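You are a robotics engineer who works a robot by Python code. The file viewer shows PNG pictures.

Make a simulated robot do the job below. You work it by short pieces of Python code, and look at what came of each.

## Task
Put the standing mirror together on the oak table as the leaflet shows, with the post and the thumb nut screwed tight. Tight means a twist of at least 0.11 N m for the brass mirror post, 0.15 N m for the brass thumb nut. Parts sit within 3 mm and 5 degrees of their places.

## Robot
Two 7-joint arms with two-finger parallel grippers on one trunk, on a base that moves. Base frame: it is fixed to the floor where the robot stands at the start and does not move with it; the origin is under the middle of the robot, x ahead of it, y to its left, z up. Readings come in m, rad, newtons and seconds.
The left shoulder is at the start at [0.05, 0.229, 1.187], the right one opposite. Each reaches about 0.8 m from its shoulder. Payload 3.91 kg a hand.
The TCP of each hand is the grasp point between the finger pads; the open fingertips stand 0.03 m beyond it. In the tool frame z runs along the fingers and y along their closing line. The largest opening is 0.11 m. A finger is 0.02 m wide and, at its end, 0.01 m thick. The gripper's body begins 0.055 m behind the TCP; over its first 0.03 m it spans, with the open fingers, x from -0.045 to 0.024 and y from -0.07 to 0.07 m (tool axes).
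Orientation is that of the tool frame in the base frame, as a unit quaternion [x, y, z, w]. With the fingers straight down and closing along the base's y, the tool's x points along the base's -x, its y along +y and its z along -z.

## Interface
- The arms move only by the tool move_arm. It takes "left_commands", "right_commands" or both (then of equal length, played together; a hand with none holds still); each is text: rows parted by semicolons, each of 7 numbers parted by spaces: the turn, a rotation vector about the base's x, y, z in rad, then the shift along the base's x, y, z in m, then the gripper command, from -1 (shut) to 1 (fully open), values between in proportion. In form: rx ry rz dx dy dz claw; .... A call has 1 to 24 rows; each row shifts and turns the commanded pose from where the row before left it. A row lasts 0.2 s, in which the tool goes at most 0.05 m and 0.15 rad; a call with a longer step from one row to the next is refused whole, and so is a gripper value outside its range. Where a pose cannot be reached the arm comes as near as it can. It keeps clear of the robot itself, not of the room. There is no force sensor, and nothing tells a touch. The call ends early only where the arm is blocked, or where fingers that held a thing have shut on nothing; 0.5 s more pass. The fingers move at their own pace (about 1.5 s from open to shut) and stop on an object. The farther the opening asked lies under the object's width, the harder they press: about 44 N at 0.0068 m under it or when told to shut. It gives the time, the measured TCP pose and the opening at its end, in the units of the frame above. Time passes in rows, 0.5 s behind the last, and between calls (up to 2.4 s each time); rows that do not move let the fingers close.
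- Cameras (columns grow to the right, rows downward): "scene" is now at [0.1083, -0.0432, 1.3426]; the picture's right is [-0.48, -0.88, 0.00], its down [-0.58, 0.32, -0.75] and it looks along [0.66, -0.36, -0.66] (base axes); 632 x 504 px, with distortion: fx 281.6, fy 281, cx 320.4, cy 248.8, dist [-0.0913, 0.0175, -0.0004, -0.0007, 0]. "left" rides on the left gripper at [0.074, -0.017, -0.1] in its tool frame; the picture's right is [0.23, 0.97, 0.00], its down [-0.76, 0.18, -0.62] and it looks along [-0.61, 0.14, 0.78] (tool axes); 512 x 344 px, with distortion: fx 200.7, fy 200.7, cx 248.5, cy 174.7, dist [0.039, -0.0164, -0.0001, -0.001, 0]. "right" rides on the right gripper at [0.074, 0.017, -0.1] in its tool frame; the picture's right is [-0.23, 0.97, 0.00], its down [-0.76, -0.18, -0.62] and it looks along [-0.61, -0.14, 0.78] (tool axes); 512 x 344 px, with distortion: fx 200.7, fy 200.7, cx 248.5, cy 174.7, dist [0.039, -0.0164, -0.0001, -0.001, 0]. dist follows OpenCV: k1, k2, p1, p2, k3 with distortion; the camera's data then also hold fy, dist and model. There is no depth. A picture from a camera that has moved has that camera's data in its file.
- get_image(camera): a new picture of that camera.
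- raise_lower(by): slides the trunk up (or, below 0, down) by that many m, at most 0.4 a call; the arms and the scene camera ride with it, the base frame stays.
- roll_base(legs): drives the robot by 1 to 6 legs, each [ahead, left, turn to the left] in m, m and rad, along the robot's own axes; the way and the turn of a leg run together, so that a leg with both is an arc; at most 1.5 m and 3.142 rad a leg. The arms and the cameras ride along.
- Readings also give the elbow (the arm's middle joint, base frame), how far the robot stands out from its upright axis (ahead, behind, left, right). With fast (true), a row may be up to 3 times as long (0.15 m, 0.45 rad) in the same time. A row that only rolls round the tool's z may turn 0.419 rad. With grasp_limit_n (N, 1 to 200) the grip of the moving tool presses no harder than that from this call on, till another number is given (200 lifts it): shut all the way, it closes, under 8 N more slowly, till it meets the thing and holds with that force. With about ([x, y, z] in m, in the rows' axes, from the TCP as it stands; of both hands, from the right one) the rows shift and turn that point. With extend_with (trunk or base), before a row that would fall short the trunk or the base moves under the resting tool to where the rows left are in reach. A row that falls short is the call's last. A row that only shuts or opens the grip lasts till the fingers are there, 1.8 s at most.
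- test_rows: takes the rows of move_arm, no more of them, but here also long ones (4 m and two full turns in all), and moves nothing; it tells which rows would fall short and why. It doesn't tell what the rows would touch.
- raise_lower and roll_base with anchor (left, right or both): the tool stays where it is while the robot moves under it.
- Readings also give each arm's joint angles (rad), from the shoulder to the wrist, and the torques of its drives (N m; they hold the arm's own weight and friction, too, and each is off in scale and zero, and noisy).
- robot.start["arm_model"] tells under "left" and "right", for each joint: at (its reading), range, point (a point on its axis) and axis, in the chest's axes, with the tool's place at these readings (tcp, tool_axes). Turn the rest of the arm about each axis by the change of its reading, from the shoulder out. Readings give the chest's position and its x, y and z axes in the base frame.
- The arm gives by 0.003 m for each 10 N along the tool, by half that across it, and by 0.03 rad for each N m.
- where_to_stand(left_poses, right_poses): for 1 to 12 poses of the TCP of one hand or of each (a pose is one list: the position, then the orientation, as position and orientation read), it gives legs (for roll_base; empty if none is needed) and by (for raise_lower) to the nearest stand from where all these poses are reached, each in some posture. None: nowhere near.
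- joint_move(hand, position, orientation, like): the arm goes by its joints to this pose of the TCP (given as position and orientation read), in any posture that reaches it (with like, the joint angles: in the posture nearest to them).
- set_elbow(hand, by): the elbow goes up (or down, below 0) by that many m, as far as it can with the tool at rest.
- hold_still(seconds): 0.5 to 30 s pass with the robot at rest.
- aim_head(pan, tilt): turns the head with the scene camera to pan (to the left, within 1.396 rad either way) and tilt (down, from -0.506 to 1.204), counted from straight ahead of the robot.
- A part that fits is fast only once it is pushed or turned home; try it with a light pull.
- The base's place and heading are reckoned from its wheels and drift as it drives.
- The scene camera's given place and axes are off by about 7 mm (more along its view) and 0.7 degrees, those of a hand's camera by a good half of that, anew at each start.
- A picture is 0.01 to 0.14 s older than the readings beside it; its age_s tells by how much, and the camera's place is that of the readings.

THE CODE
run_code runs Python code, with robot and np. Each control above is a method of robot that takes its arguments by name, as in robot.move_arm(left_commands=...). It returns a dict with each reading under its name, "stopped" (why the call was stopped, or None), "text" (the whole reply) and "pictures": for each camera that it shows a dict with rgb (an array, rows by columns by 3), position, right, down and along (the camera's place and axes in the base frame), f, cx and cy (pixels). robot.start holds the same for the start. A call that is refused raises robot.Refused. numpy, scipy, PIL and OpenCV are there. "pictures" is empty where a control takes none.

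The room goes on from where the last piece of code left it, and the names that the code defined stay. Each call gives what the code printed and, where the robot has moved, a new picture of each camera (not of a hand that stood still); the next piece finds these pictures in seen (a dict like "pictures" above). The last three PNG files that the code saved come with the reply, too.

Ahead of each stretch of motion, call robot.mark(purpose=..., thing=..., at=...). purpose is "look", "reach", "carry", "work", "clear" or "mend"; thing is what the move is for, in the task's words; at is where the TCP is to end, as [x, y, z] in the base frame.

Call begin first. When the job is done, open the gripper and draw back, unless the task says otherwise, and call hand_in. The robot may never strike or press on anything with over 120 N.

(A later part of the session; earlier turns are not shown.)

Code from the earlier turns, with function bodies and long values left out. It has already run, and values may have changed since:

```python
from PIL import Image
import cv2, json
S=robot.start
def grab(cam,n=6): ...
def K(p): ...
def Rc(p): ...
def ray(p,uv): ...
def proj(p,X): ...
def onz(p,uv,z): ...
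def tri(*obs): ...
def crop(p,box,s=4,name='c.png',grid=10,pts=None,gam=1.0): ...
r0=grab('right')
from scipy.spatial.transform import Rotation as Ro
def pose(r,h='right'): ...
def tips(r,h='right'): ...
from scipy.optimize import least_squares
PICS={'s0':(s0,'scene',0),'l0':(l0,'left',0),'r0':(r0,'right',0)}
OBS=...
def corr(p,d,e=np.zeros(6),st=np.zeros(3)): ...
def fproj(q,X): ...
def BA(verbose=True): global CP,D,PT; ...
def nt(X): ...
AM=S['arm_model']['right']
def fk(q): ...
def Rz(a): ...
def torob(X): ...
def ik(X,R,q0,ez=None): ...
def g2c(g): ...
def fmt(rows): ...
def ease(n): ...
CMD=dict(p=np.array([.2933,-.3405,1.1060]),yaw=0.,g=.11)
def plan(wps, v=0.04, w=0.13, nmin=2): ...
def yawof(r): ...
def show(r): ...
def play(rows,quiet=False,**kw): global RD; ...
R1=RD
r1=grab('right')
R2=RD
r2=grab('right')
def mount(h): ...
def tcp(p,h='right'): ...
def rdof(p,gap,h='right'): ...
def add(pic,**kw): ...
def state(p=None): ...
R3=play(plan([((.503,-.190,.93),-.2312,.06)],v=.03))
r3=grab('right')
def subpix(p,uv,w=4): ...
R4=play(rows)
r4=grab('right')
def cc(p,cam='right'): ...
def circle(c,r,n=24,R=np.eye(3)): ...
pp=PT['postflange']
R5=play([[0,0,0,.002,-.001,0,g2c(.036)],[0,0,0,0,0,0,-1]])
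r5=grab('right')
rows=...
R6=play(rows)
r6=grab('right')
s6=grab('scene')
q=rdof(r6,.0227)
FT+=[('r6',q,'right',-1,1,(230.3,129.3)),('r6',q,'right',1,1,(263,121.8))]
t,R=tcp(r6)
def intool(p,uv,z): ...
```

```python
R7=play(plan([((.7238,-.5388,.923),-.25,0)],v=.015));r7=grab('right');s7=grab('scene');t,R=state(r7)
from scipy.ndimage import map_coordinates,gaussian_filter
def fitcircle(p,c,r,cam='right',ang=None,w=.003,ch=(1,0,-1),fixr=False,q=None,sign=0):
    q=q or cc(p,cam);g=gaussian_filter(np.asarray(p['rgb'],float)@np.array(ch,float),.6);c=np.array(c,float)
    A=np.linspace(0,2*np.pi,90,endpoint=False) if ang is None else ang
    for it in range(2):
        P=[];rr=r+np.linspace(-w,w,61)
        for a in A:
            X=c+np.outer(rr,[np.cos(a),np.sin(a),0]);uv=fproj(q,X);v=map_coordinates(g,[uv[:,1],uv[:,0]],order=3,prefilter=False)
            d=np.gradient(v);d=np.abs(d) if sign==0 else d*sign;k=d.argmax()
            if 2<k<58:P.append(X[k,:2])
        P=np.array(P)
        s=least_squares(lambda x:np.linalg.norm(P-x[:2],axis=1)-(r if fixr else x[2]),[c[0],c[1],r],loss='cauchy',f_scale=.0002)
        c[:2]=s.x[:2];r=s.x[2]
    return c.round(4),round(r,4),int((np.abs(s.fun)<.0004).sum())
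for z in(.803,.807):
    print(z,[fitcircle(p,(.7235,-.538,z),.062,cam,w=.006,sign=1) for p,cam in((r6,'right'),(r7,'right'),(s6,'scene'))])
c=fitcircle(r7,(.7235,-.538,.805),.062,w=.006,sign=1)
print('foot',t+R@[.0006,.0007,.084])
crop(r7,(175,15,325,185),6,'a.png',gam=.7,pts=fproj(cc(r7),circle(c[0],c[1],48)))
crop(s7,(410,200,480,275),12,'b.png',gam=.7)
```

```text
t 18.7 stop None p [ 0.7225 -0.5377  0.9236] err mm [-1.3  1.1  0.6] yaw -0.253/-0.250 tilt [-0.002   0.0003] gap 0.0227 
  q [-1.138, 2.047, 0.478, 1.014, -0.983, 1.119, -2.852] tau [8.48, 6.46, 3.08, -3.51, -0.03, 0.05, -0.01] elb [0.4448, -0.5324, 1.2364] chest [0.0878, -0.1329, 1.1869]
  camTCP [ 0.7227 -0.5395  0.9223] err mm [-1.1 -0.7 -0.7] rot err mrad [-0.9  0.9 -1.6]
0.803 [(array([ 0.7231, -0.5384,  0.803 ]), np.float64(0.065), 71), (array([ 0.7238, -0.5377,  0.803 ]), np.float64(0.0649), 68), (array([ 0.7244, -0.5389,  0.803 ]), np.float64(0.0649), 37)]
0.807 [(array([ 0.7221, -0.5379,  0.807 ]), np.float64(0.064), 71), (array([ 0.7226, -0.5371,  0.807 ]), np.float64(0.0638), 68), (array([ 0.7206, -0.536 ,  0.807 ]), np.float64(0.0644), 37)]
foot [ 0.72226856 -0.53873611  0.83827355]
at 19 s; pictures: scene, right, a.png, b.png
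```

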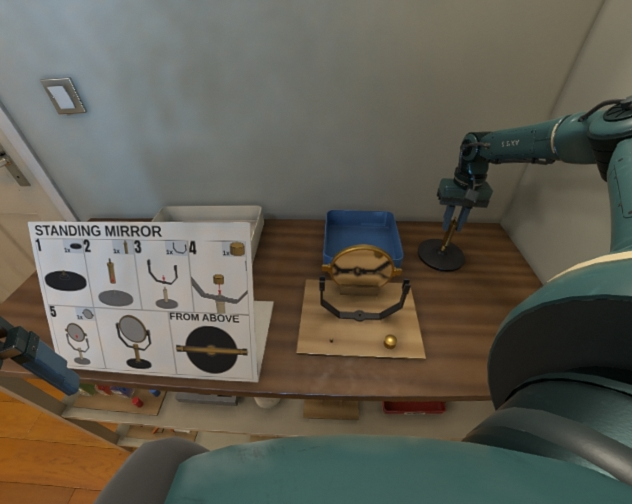

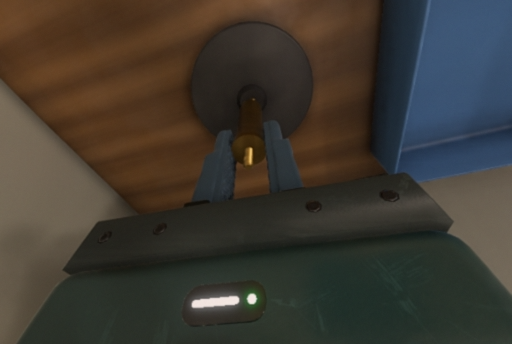

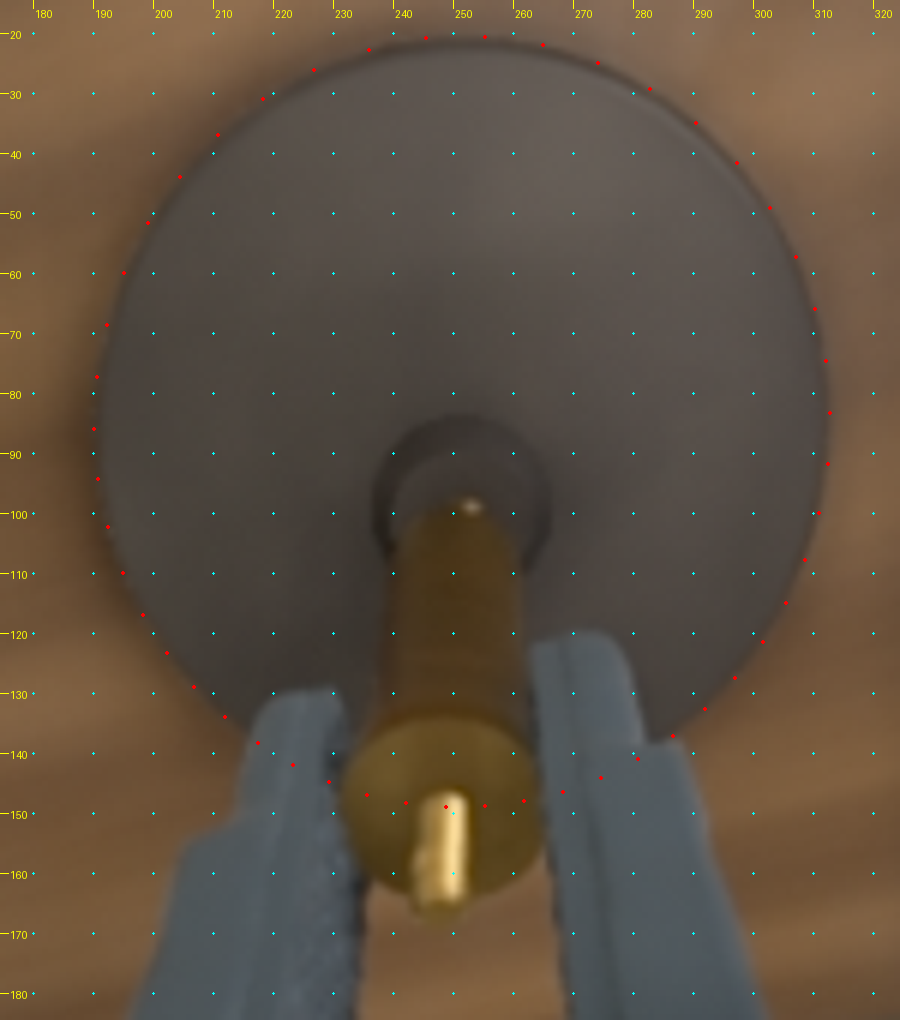

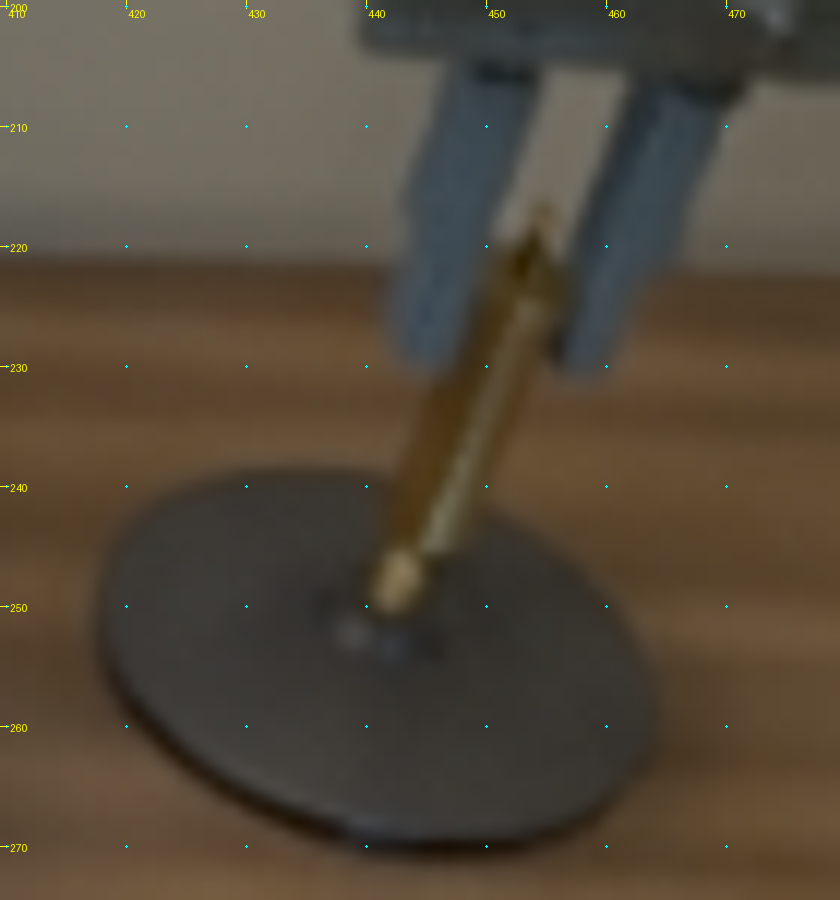

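```python
BC=np.array([.7235,-.538,.803])
def relbase(p):
    c,r,n=fitcircle(p,BC,.065,w=.005,sign=1);t,R=tcp(p);o=cc(p)['position']
    c2=o+(c-o)*.065/r
    print('  base seen',c,r,n,' TCP rel base mm',((t-c)*1000).round(1)[:2],'z by size %.4f'%(t[2]-c2[2]+.803))
    return c
print(robot.test_rows(right_commands='0 0 0 .001 .001 -0.03 -1; 0 0 -2.8 0 0 0 -1; 0 0 -2.8 0 0 0 -1')['text'])
relbase(r7)
R8=play([[0,0,0,.0012,.001,-.003,-1],[0,0,0,0,0,-.003,-1],[0,0,0,0,0,-.003,-1],[0,0,0,0,0,-.002,-1],[0,0,0,0,0,-.002,-1]])
r8=grab('right');s8=grab('scene');t,R=state(r8);relbase(r8)
crop(r8,(215,70,285,175),9,'a.png',gam=.7,pts=fproj(cc(r8),np.vstack([circle(t+R@[.0005,-.0004,.0125],.012,R=R),circle(t+R@[.0006,.0007,.084],.0095,R=R)])))
crop(s8,(410,200,480,275),12,'b.png',gam=.7)
```

```text
every row is in reach
  base seen [ 0.7238 -0.5377  0.803 ] 0.0649 67  TCP rel base mm [-1.1 -1.8] z by size 0.9226
t 20.2 stop None p [ 0.7232 -0.5368  0.9095] err mm [-1.8  1.  -0.5] yaw -0.255/-0.250 tilt [-0.0027 -0.0057] gap 0.0227 
  q [-1.157, 2.096, 0.394, 0.993, -0.883, 1.065, -2.885] tau [8.74, 7.8, 3.17, -3.65, 0.18, -0.08, 0.06] elb [0.4572, -0.5206, 1.2348] chest [0.0882, -0.1327, 1.1876]
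  camTCP [ 0.7246 -0.5384  0.9093] err mm [-0.4 -0.6 -0.7] rot err mrad [-5.3  2.6 -1.4]
  base seen [ 0.7244 -0.5385  0.803 ] 0.0653 70  TCP rel base mm [0.2 0.1] z by size 0.9083
at 20 s; pictures: scene, right, a.png, b.png
```

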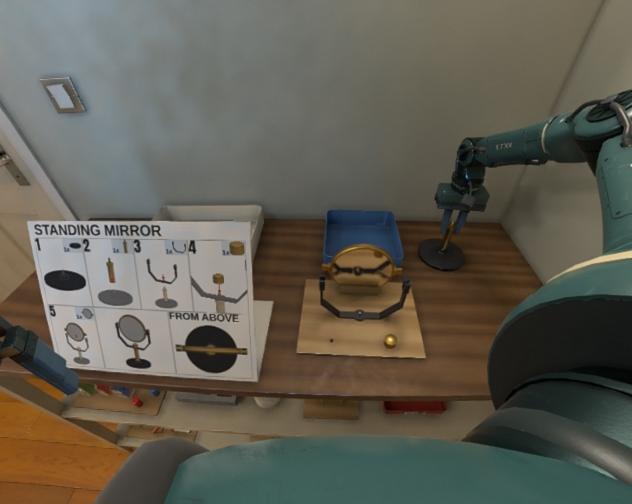

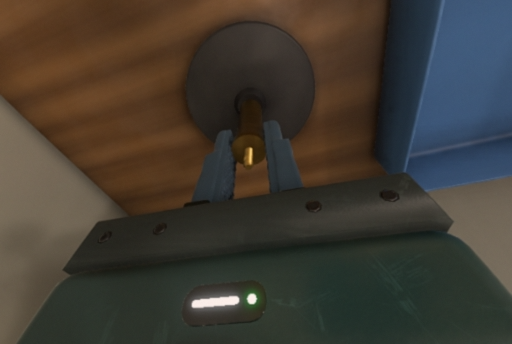

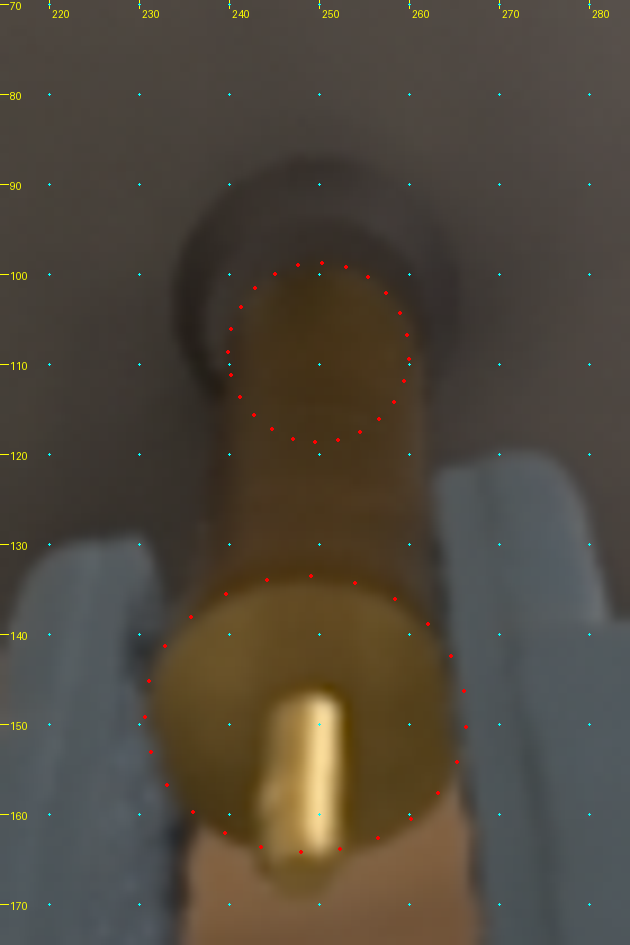

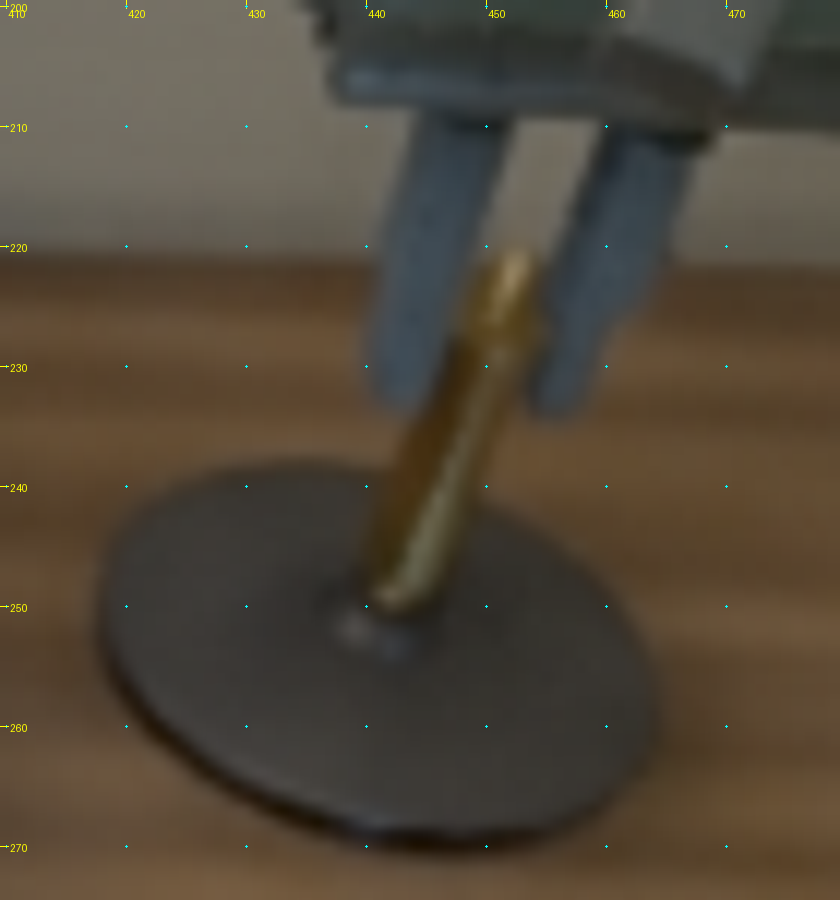

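```python
R9=play([[0,0,0,0,0,-.002,-1],[0,0,0,0,0,-.002,-1],[0,0,0,0,0,-.002,-1]])
r9=grab('right');s9=grab('scene');t,R=state(r9);relbase(r9)
crop(r9,(215,70,285,175),9,'a.png',gam=.7,pts=fproj(cc(r9),np.vstack([circle(t+R@[.0005,-.0004,.0125],.012,R=R),circle(t+R@[.0006,.0007,.084],.0095,R=R)])))
crop(s9,(410,200,480,275),12,'b.png',gam=.7)
```

```text
t 21.2 stop None p [ 0.7239 -0.5363  0.9051] err mm [-1.1  1.5  1.1] yaw -0.255/-0.250 tilt [-0.003  -0.0077] gap 0.0227 
  q [-1.171, 2.122, 0.353, 0.983, -0.833, 1.038, -2.902] tau [8.94, 6.66, 2.68, -3.91, 0.08, 0.09, 0.05] elb [0.4596, -0.5177, 1.2342] chest [0.0874, -0.1328, 1.1873]
  camTCP [ 0.724  -0.5378  0.9024] err mm [-1.  -0.  -1.6] rot err mrad [-9.4  5.1 -1.8]
  base seen [ 0.7234 -0.5379  0.803 ] 0.0648 70  TCP rel base mm [0.6 0.1] z by size 0.9030
at 21 s; pictures: scene, right, a.png, b.png
```

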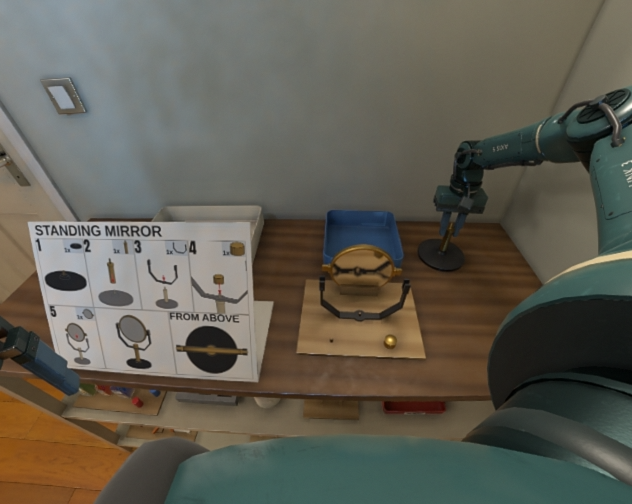

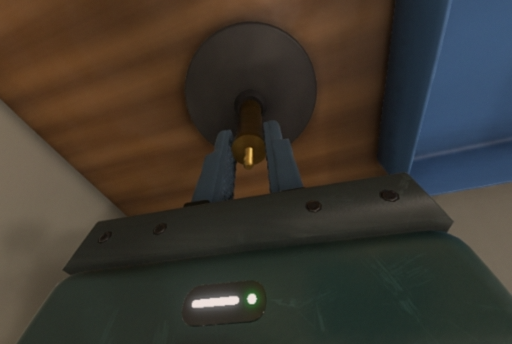

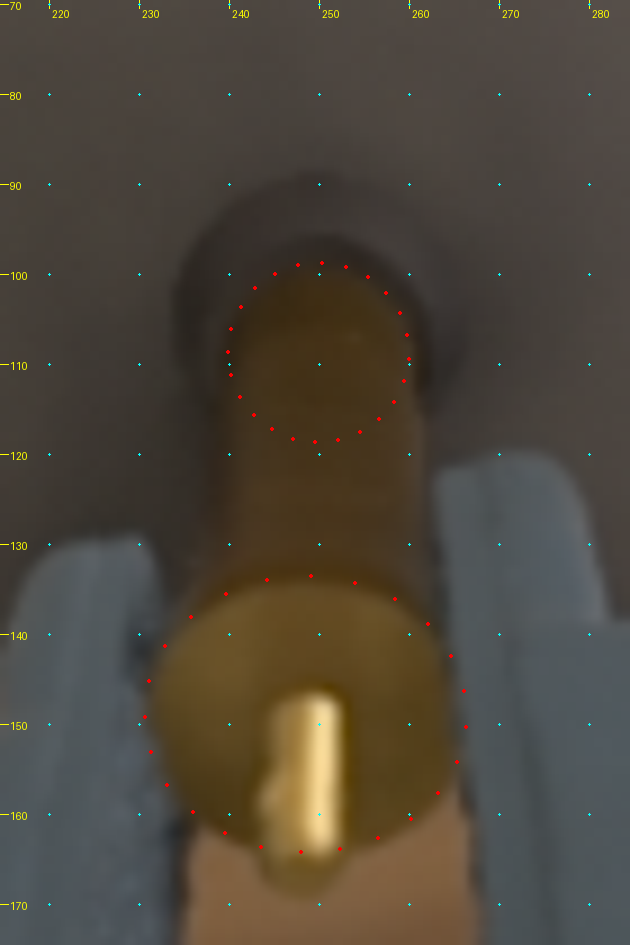

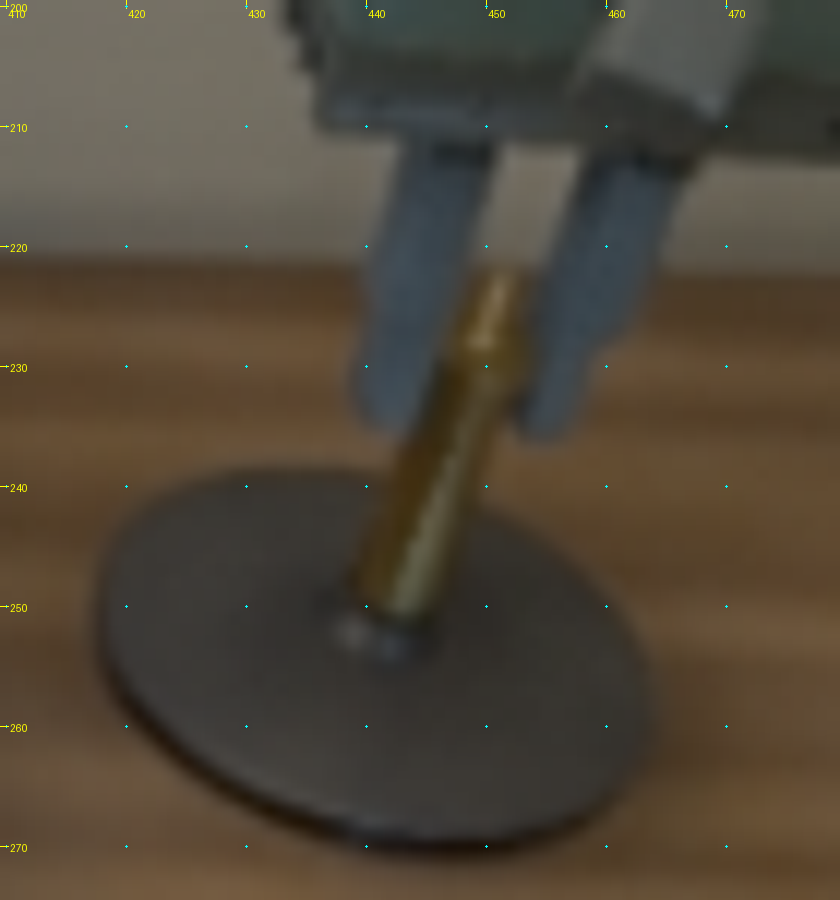

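```python
robot.mark(purpose='work',thing='brass mirror post',at=[.724,-.538,.90])
RD=robot.raise_lower(by=-.07,anchor='right');show(RD);R10=RD
r10=grab('right');s10=grab('scene');t,R=state(r10);relbase(r10)
def inhandpost(p,name='a.png'):
    t,R=tcp(p);crop(p,(215,70,285,175),9,name,gam=.7,pts=fproj(cc(p),np.vstack([circle(t+R@[.0005,-.0004,.0125],.012,R=R),circle(t+R@[.0006,.0007,.084],.0095,R=R)])))
inhandpost(r10)
crop(s10,(415,175,495,260),11,'b.png',gam=.7)
```

```text
t 22.8 stop None p [ 0.7239 -0.5362  0.9051] err mm [-1.1  1.6  1.1] yaw -0.255/-0.250 tilt [-0.003  -0.0077] gap 0.0227 
  q [-0.925, 2.126, 0.244, 1.04, -0.862, 1.162, -2.876] tau [8.23, 10.1, 3.52, -4.1, 0.35, -0.19, 0.09] elb [0.4426, -0.5218, 1.202] chest [0.0875, -0.1335, 1.1181]
  camTCP [ 0.724  -0.5378  0.9024] err mm [-1.  -0.  -1.6] rot err mrad [-9.3  5.1 -1.6]
  base seen [ 0.7233 -0.538   0.803 ] 0.0648 69  TCP rel base mm [0.7 0.2] z by size 0.9030
at 23 s; pictures: scene, left, a.png, b.png
```

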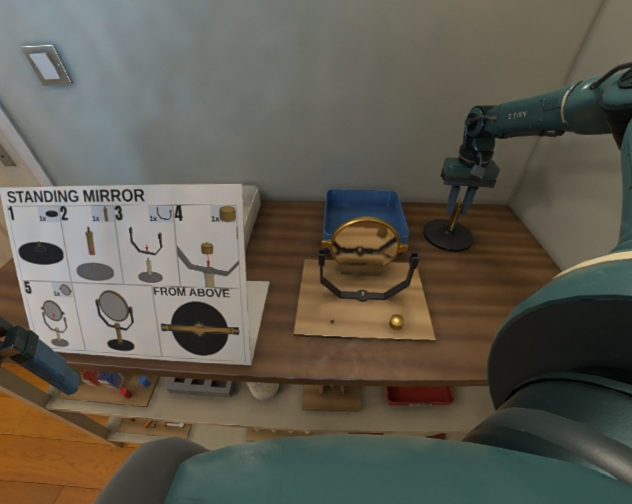

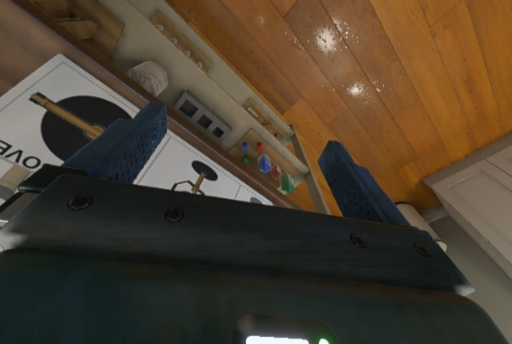

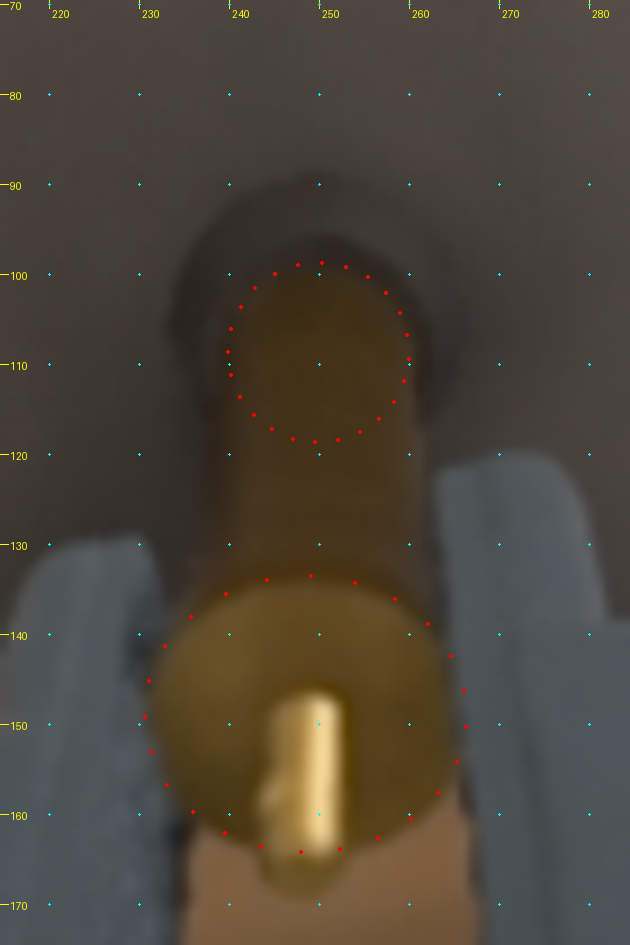

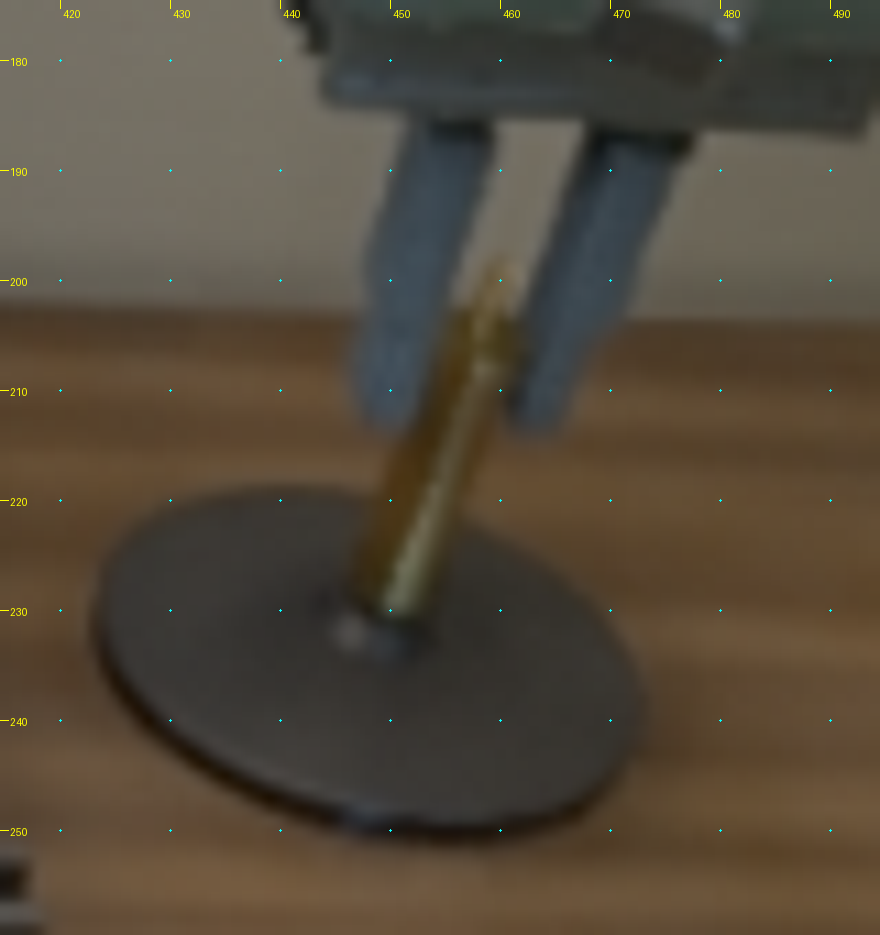

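```python
def fkw(rd):
    t,R,_=fk(rd['right_joint angles']);C=np.array(rd['chest axes']).T
    return C@t+rd['chest position'],C@R
for rd,p in((S,r0),(R1,r1),(R2,r2),(R3,r3),(R4,r4),(R5,r5),(R6,r6),(R7,r7),(R8,r8),(R9,r9),(R10,r10)):
    t,R=fkw(rd);print(((t-tcp(p)[0])*1000).round(1),'fk',(R[:2,2]*1000).round(1),'cam',(tcp(p)[1][:2,2]*1000).round(1),'read',(pose(rd)[1][:2,2]*1000).round(1))
print(s7['position'],s8['position'],s9['position'],s10['position'],s7['along'],s8['along'],s9['along'],s10['along'])
crop(s10,(0,180,260,370),6,'b.png',gam=1,grid=0)
```

```text
[-0.3  1.9  1.9] fk [-0.7 -1.4] cam [-0.8 -1.3] read [ 0. -2.]
[-2.8  2.4  1.1] fk [-4.3 -2.9] cam [-3.8 -3.2] read [-4.4 -0.7]
[-0.9  2.3 -0.3] fk [-0.8 -3.6] cam [-0.6 -2.9] read [-0.5 -4. ]
[-0.5  2.5  0.5] fk [-2.2 -2.2] cam [-1.2 -3.6] read [-2.5 -3.7]
[ 0.1  2.2 -0.4] fk [-4.8 -4.5] cam [-4.2 -5.3] read [-4.4 -3.5]
[ 0.   3.4 -0. ] fk [-3.4 -2.8] cam [-3.9 -4.1] read [-4.4 -3.5]
[-0.4  2.5 -0.6] fk [-1.9  0.5] cam [-0.9 -1.3] read [0. 0.]
[-0.4  1.6  0.3] fk [-0.9  0.2] cam [-0.9 -0.9] read [-2.   0.3]
[-0.2  2.3  1.7] fk [-2.1 -3.6] cam [-2.6 -5.3] read [-2.7 -5.7]
[0.2 2.1 1.5] fk [-3.7 -9.6] cam [-5.1 -9.4] read [-3.  -7.7]
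[0.2 1.7 2.6] fk [-4.1 -9.2] cam [-5.1 -9.3] read [-3.  -7.7]
[ 0.2041 -0.1354  1.343 ] [ 0.2041 -0.1356  1.3415] [ 0.204  -0.1353  1.3429] [ 0.204  -0.1356  1.2724] [ 0.7426 -0.1014 -0.662 ] [ 0.7426 -0.1014 -0.662 ] [ 0.7427 -0.1015 -0.6619] [ 0.7427 -0.1014 -0.6619]
at 23 s; pictures: b.png
```

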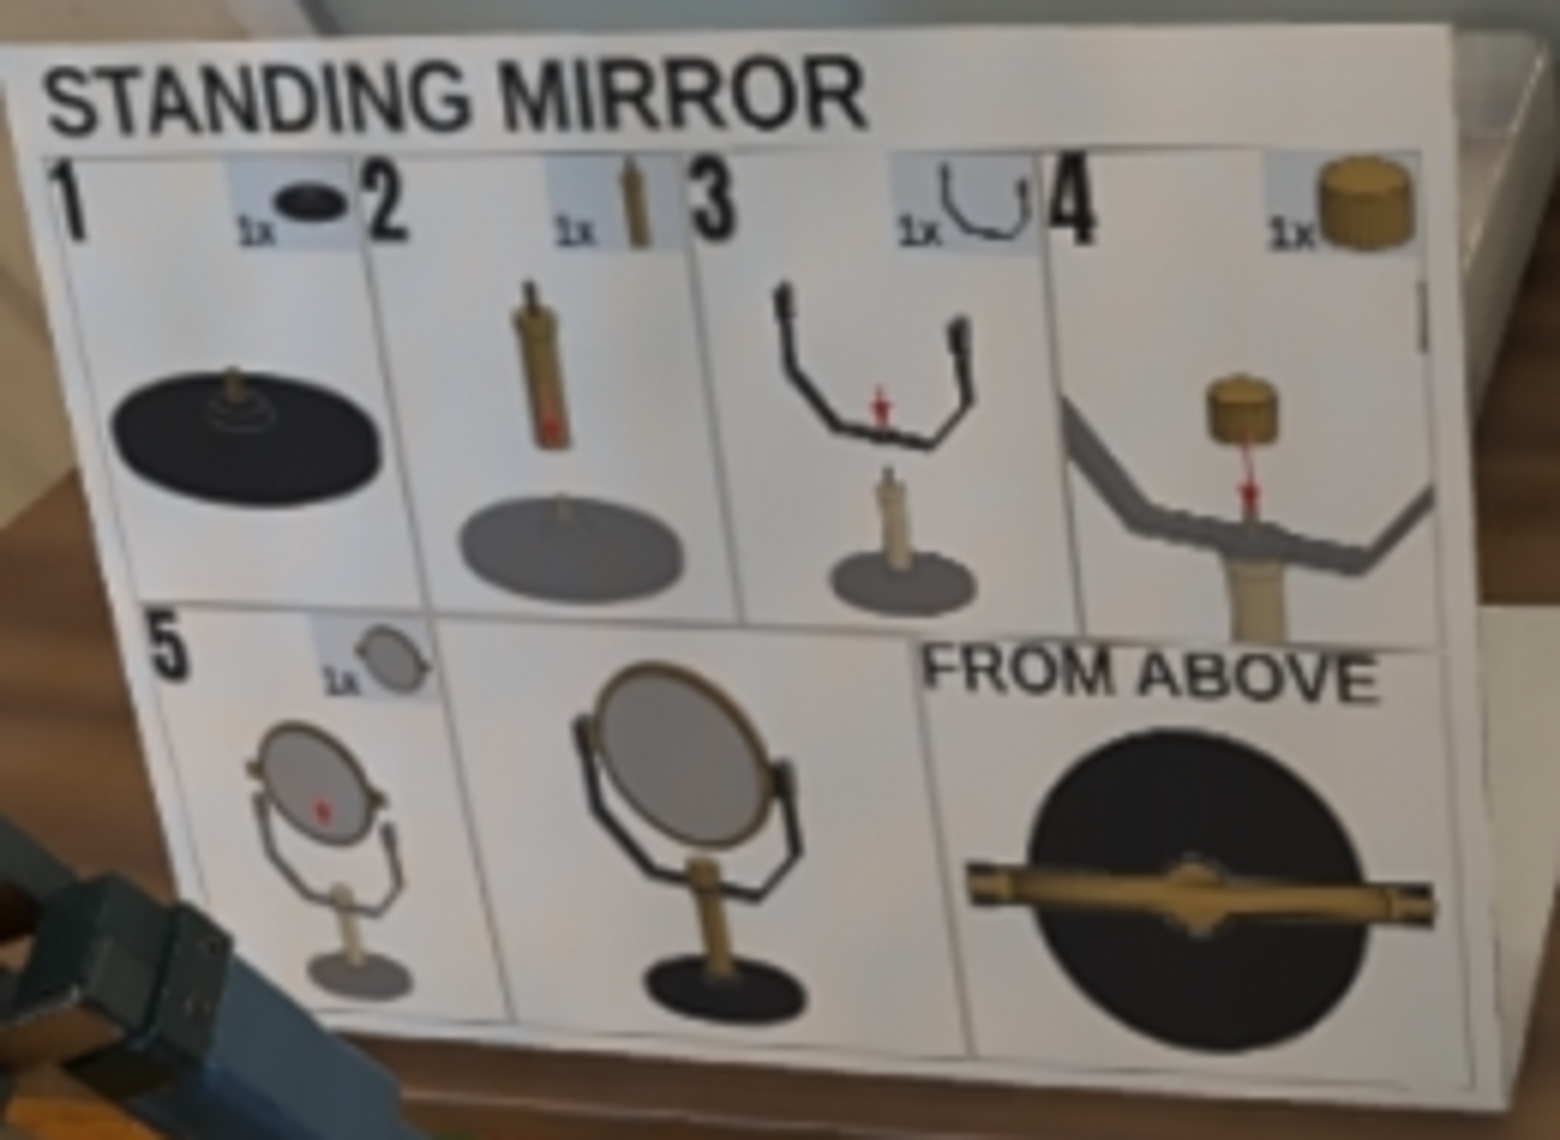

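```python
R11=play([[0,0,0,-.0005,0,-.002,-1],[0,0,-.05,0,0,-.002,-1]]+[[0,0,-.14,0,0,0,-1]]*10+[[0,0,-.07,0,0,0,-1]])
r11=grab('right');s11=grab('scene');t,R=state(r11);relbase(r11);inhandpost(r11)
crop(s11,(415,175,495,260),11,'b.png',gam=.7)
def ortho(p,c,half,res,cam='right',z=None):
    n=int(2*half/res);a=(np.arange(n)-n/2+.5)*res
    U,V=np.meshgrid(a,a);X=np.c_[c[0]-V.ravel(),c[1]-U.ravel(),np.full(n*n,c[2])]
    uv=fproj(cc(p,cam),X).astype(np.float32).reshape(n,n,2)
    return cv2.remap(np.asarray(p['rgb'],np.float32),uv[...,0],uv[...,1],cv2.INTER_CUBIC)
def basetex(ps,name='c.png'):
    out=[]
    for p in ps:
        o=np.log(ortho(p,[.7235,-.538,.807],.075,.0004).mean(2).clip(1));o=gaussian_filter(o,1.2)-gaussian_filter(o,14)
        out.append(np.clip(128+o*2500,0,255))
    Image.fromarray(np.hstack(out).astype(np.uint8)).save(name)
basetex([r6,r9,r10,r11])
```

```text
t 25.8 stop None p [ 0.7218 -0.5376  0.9037] err mm [-2.7  0.2  3.7] yaw -1.771/-1.770 tilt [-0.0053  0.0034] gap 0.0227 
  q [-0.901, 2.227, 0.026, 1.035, -0.616, 1.091, -1.466] tau [7.94, 9.75, 3.47, -3.13, 0.89, -0.92, 0.11] elb [0.4548, -0.5052, 1.2181] chest [0.0858, -0.1331, 1.1178]
  camTCP [ 0.7232 -0.5391  0.9022] err mm [-1.3 -1.3  2.2] rot err mrad [2.5 6.3 3.3]
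  base seen [ 0.723  -0.5388  0.803 ] 0.0649 70  TCP rel base mm [ 0.2 -0.3] z by size 0.9025
at 26 s; pictures: scene, right, a.png, b.png, c.png
```

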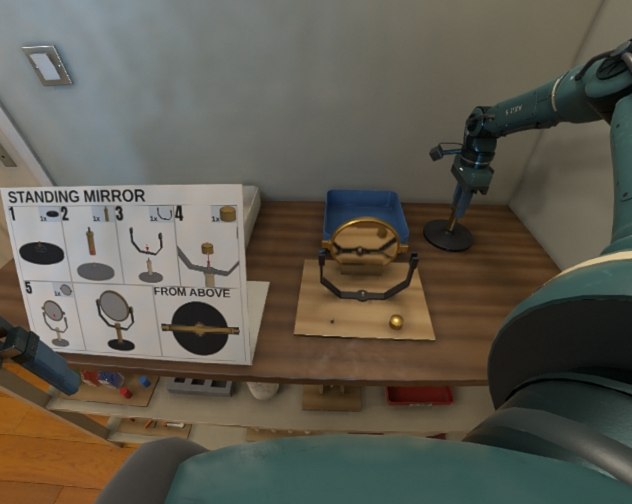

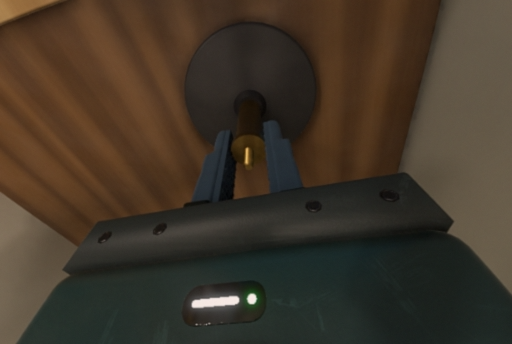

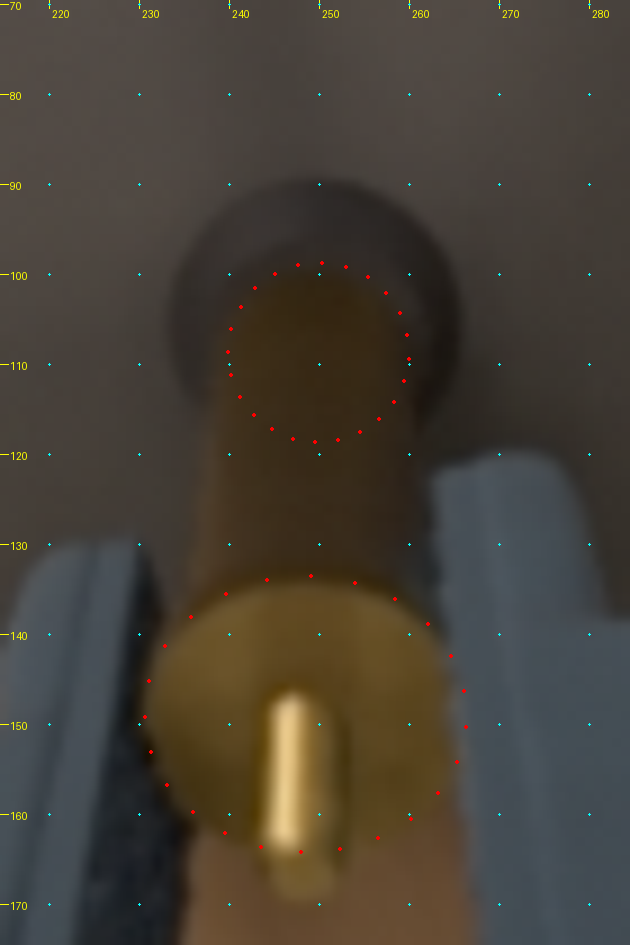

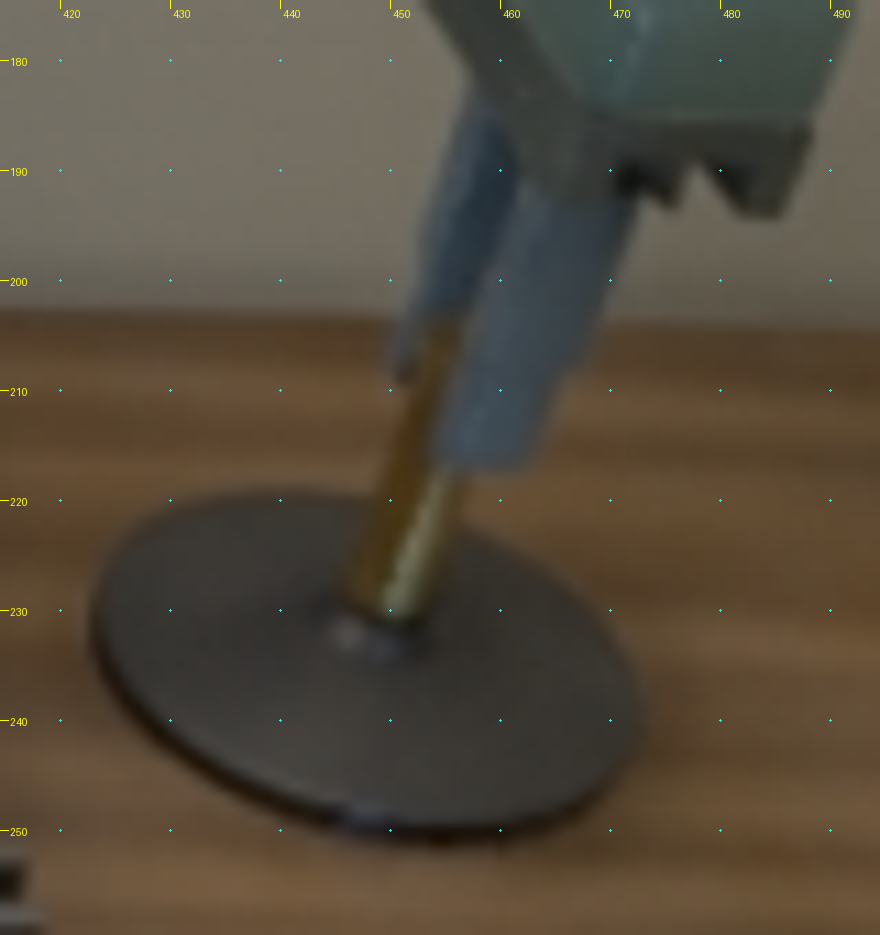

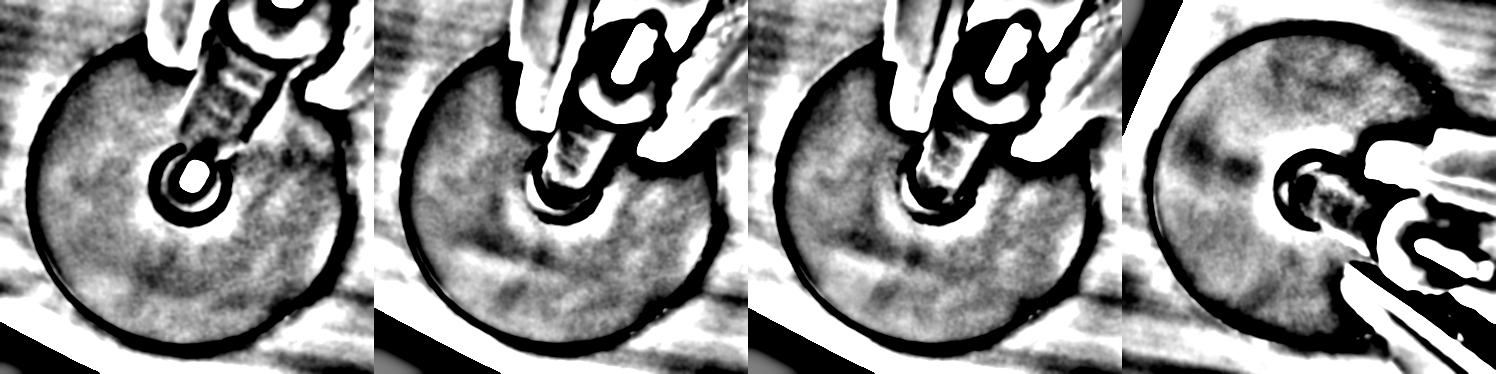

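```python
def axes(rd):
    q=rd['right_joint angles'];R=np.eye(3);A=[];C=np.array(rd['chest axes']).T
    for a,ax,qq in zip(AM['at'],AM['axis'],q):
        ax=np.array(ax)/np.linalg.norm(ax);A.append(C@R@ax);R=R@Ro.from_rotvec(ax*(qq-a)).as_matrix()
    return A
def side(rd,L=.22):
    A=axes(rd);tau=np.array(rd['right_joint torques']);M=np.array([np.cross(A[i],[0,0,-L])[:2] for i in(4,5)])
    F=np.linalg.solve(M,tau[4:6]-[-.04,.05]);print('  hand pushes N',F.round(1));return F
for rd in(R8,R9,R10,R11): side(rd)
def polar(p,c,cam='right'):
    a=np.radians(np.arange(360));rr=np.arange(.024,.058,.0007);A,Rr=np.meshgrid(a,rr)
    X=np.c_[c[0]+(Rr*np.cos(A)).ravel(),c[1]+(Rr*np.sin(A)).ravel(),np.full(A.size,.807)]
    uv=fproj(cc(p,cam),X).astype(np.float32).reshape(*A.shape,2)
    g=np.log(np.asarray(p['rgb'],np.float32).mean(2).clip(1));g=gaussian_filter(g,.9)-gaussian_filter(g,3)
    o=cv2.remap(g,uv[...,0],uv[...,1],cv2.INTER_CUBIC)
    m=(uv[...,1]<112)|(np.abs(uv[...,0]-248)>48)
    o=o-(o*m).sum(1,keepdims=True)/m.sum(1,keepdims=True)
    return np.clip(o,-.012,.012)*m,m
def baserot(p,q):
    a,ma=polar(p,fitcircle(p,BC,.065,w=.005,sign=1)[0]);b,mb=polar(q,fitcircle(q,BC,.065,w=.005,sign=1)[0]);cs=[]
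    for k in range(-180,180):
        aa=np.roll(a,k,1);m=np.roll(ma,k,1)&mb;cs.append((aa*b)[m].sum()/np.sqrt((aa[m]**2).sum()*(b[m]**2).sum()))
    cs=np.array(cs);pk=[i for i in range(360) if cs[i]>cs[i-1] and cs[i]>cs[(i+1)%360]];pk.sort(key=lambda i:-cs[i])
    print('  base rot deg',[(i-180,round(float(cs[i]),2)) for i in pk[:4]])
r11=grab('right',20)
baserot(r7,r9);baserot(r9,r10);baserot(r10,r11);baserot(r9,r11)
```

```text
hand pushes N [0.6 1.1]
  hand pushes N [-0.2  0.6]
  hand pushes N [1.1 1.9]
  hand pushes N [4.8 4.4]
  base rot deg [(-1, 0.66), (-88, 0.23), (139, 0.1), (87, 0.06)]
  base rot deg [(0, 0.83), (-87, 0.14), (93, 0.12), (-178, 0.11)]
  base rot deg [(0, 0.43), (96, 0.22), (141, 0.12), (-42, 0.12)]
  base rot deg [(0, 0.41), (96, 0.22), (-177, 0.14), (-40, 0.12)]
at 26 s; pictures: none, as the robot has not moved
```

```python
def turn(a,g=-1,w=.3,first=None):
    rows=[]
    if first is not None:
        s=np.sign(a)*min(.1,abs(a)/2);rows.append([0,0,s,*first,g]);a-=s
    for n in range(1,60):
        d=np.diff(ease(n))*a
        if np.abs(d).max()<=w: break
    return rows+[[0,0,e,0,0,0,g] for e in d]
rows=turn(-1.9,first=(-.001,-.001,0));print(robot.test_rows(right_commands=fmt(rows))['text'])
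R12=play(rows);side(R12)
r12=grab('right',20);s12=grab('scene');t,R=state(r12);relbase(r12);inhandpost(r12);baserot(r11,r12)
```

```text
every row is in reach
t 28.1 stop None p [ 0.7196 -0.5351  0.9035] err mm [-3.9  3.7  3.5] yaw -3.670/-3.670 tilt [0.0035 0.0053] gap 0.0227 
  q [-0.902, 2.36, -0.204, 1.059, -0.316, 1.009, 0.298] tau [7.59, 7.76, 0.72, -6.28, -0.27, -1.4, 0.1] elb [0.4642, -0.4736, 1.236] chest [0.0869, -0.1331, 1.1172]
  hand pushes N [ 6.1 -2.7]
  camTCP [ 0.7217 -0.5377  0.9028] err mm [-1.8  1.1  2.8] rot err mrad [ 6.4 -2.5  4.9]
  base seen [ 0.7216 -0.5375  0.803 ] 0.0652 70  TCP rel base mm [ 0.1 -0.2] z by size 0.9022
  base rot deg [(0, 0.47), (-143, 0.28), (-152, 0.25), (16, 0.19)]
at 28 s; pictures: scene, right, a.png
```

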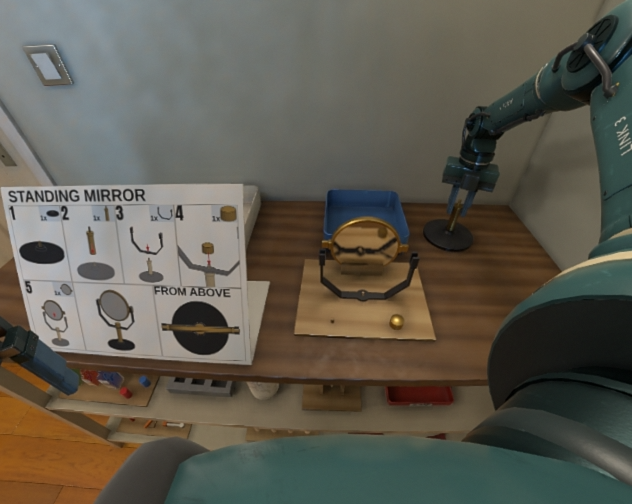

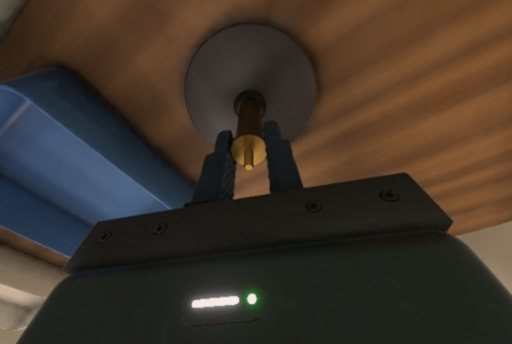

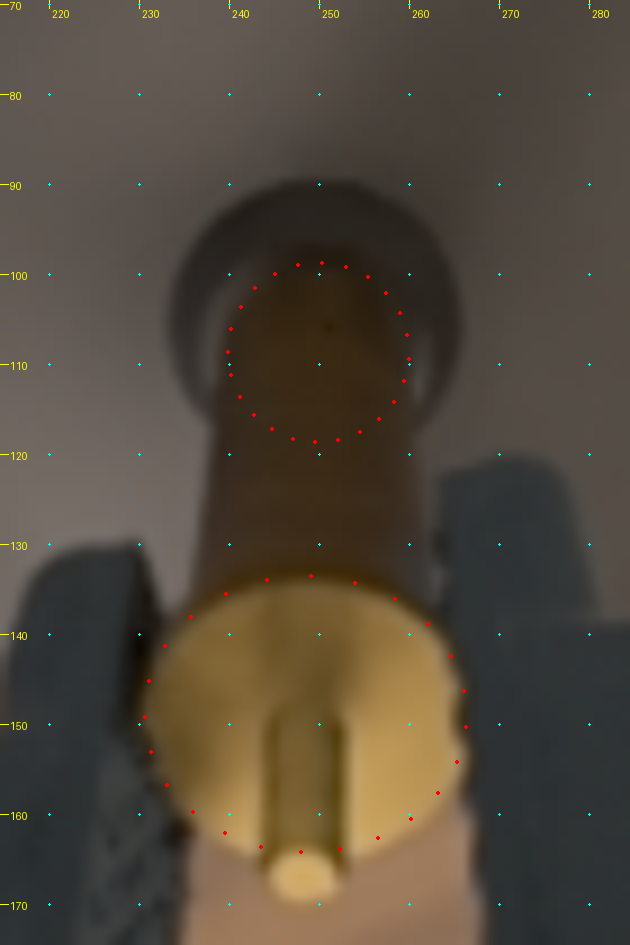

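```python
R13=play(turn(-2.45,first=(-.0012,.0005,0)),grasp_limit_n=16);side(R13)
r13=grab('right',20);s13=grab('scene');t,R=state(r13);relbase(r13);inhandpost(r13);baserot(r12,r13);baserot(r10,r13)
```

```text
t 30.9 stop None p [ 0.7246 -0.5359  0.9028] err mm [2.3 2.4 2.8] yaw -6.117/-6.120 tilt [0.0098 0.0028] gap 0.0231 
  q [-0.929, 2.421, -0.293, 1.054, -0.173, 0.988, 2.677] tau [7.17, 6.67, 0.01, -3.23, -0.12, 1.16, 0.1] elb [0.471, -0.4554, 1.2384] chest [0.0881, -0.1341, 1.1168]
  hand pushes N [-5.   1.1]
  camTCP [ 0.7257 -0.5359  0.9024] err mm [3.4 2.4 2.4] rot err mrad [-0.8 -8.5  3.5]
  base seen [ 0.7258 -0.5362  0.803 ] 0.0651 72  TCP rel base mm [-0.1  0.3] z by size 0.9020
  base rot deg [(1, 0.48), (173, 0.25), (59, 0.16), (-132, 0.12)]
  base rot deg [(-1, 0.49), (-141, 0.13), (-58, 0.13), (-120, 0.13)]
at 31 s; pictures: scene, right, a.png
```

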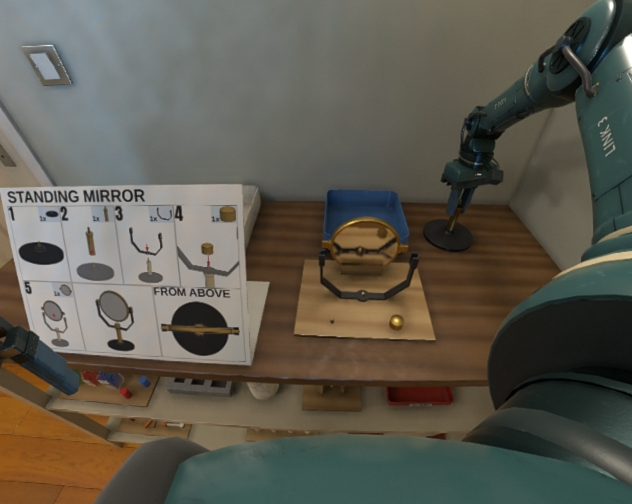

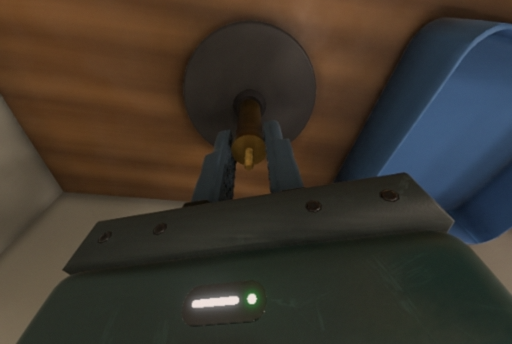

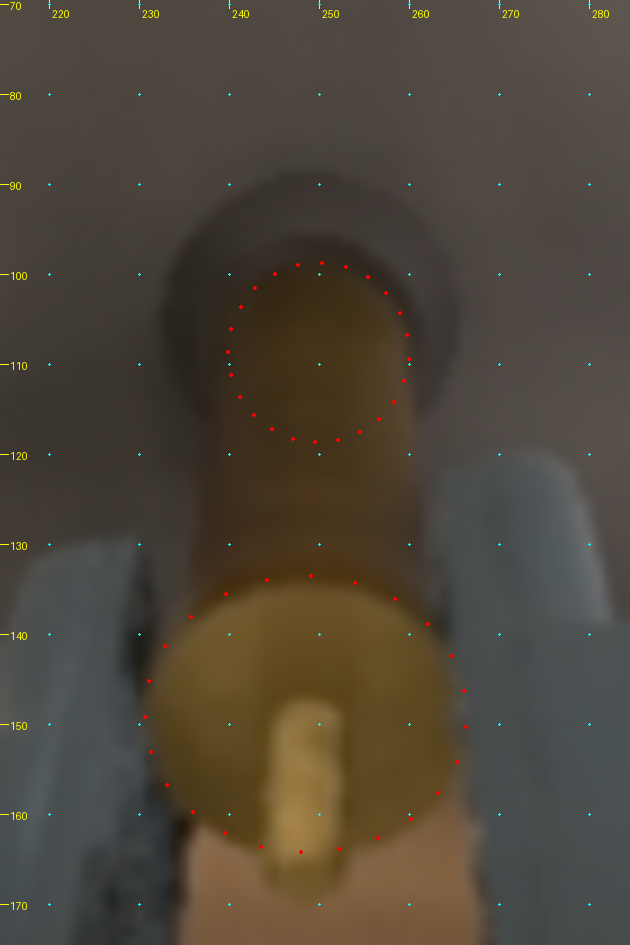

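```python
go=g2c(.038)
R14=play([[0,0,0,0,0,0,go]]+turn(5.45,g=go,w=.41));side(R14)
r14=grab('right',20);s14=grab('scene');t,R=state(r14);relbase(r14);inhandpost(r14);baserot(r13,r14)
print([fitcircle(p,BC,.065,'scene',w=.006,sign=1) for p in(s10,s11,s12,s13,s14)])
crop(s14,(415,175,495,260),11,'b.png',gam=.7)
```

```text
t 35.7 stop None p [ 0.7211 -0.536   0.8993] err mm [-1.2  2.3 -0.7] yaw -0.668/-0.670 tilt [-0.0057 -0.0044] gap 0.038 
  q [-0.998, 2.021, 0.489, 1.054, -1.07, 1.239, -2.393] tau [8.05, 7.75, 3.29, -3.47, -0.01, 0.11, 0.05] elb [0.4352, -0.5388, 1.1795] chest [0.0878, -0.1343, 1.1167]
  hand pushes N [-0.3  0.1]
  camTCP [ 0.7199 -0.5374  0.9001] err mm [-2.4  0.9  0.1] rot err mrad [-4.9  5.3  2.8]
  base seen [ 0.723 -0.538  0.803] 0.0654 65  TCP rel base mm [-3.1  0.6] z by size 0.8989
  base rot deg [(1, 0.44), (105, 0.16), (-152, 0.15), (150, 0.15)]
[(array([ 0.7263, -0.5399,  0.803 ]), np.float64(0.0649), 37), (array([ 0.7258, -0.5395,  0.803 ]), np.float64(0.0649), 38), (array([ 0.7262, -0.5388,  0.803 ]), np.float64(0.065), 29), (array([ 0.727, -0.539,  0.803]), np.float64(0.0647), 34), (array([ 0.7223, -0.5372,  0.803 ]), np.float64(0.0687), 22)]
at 36 s; pictures: scene, right, a.png, b.png
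```

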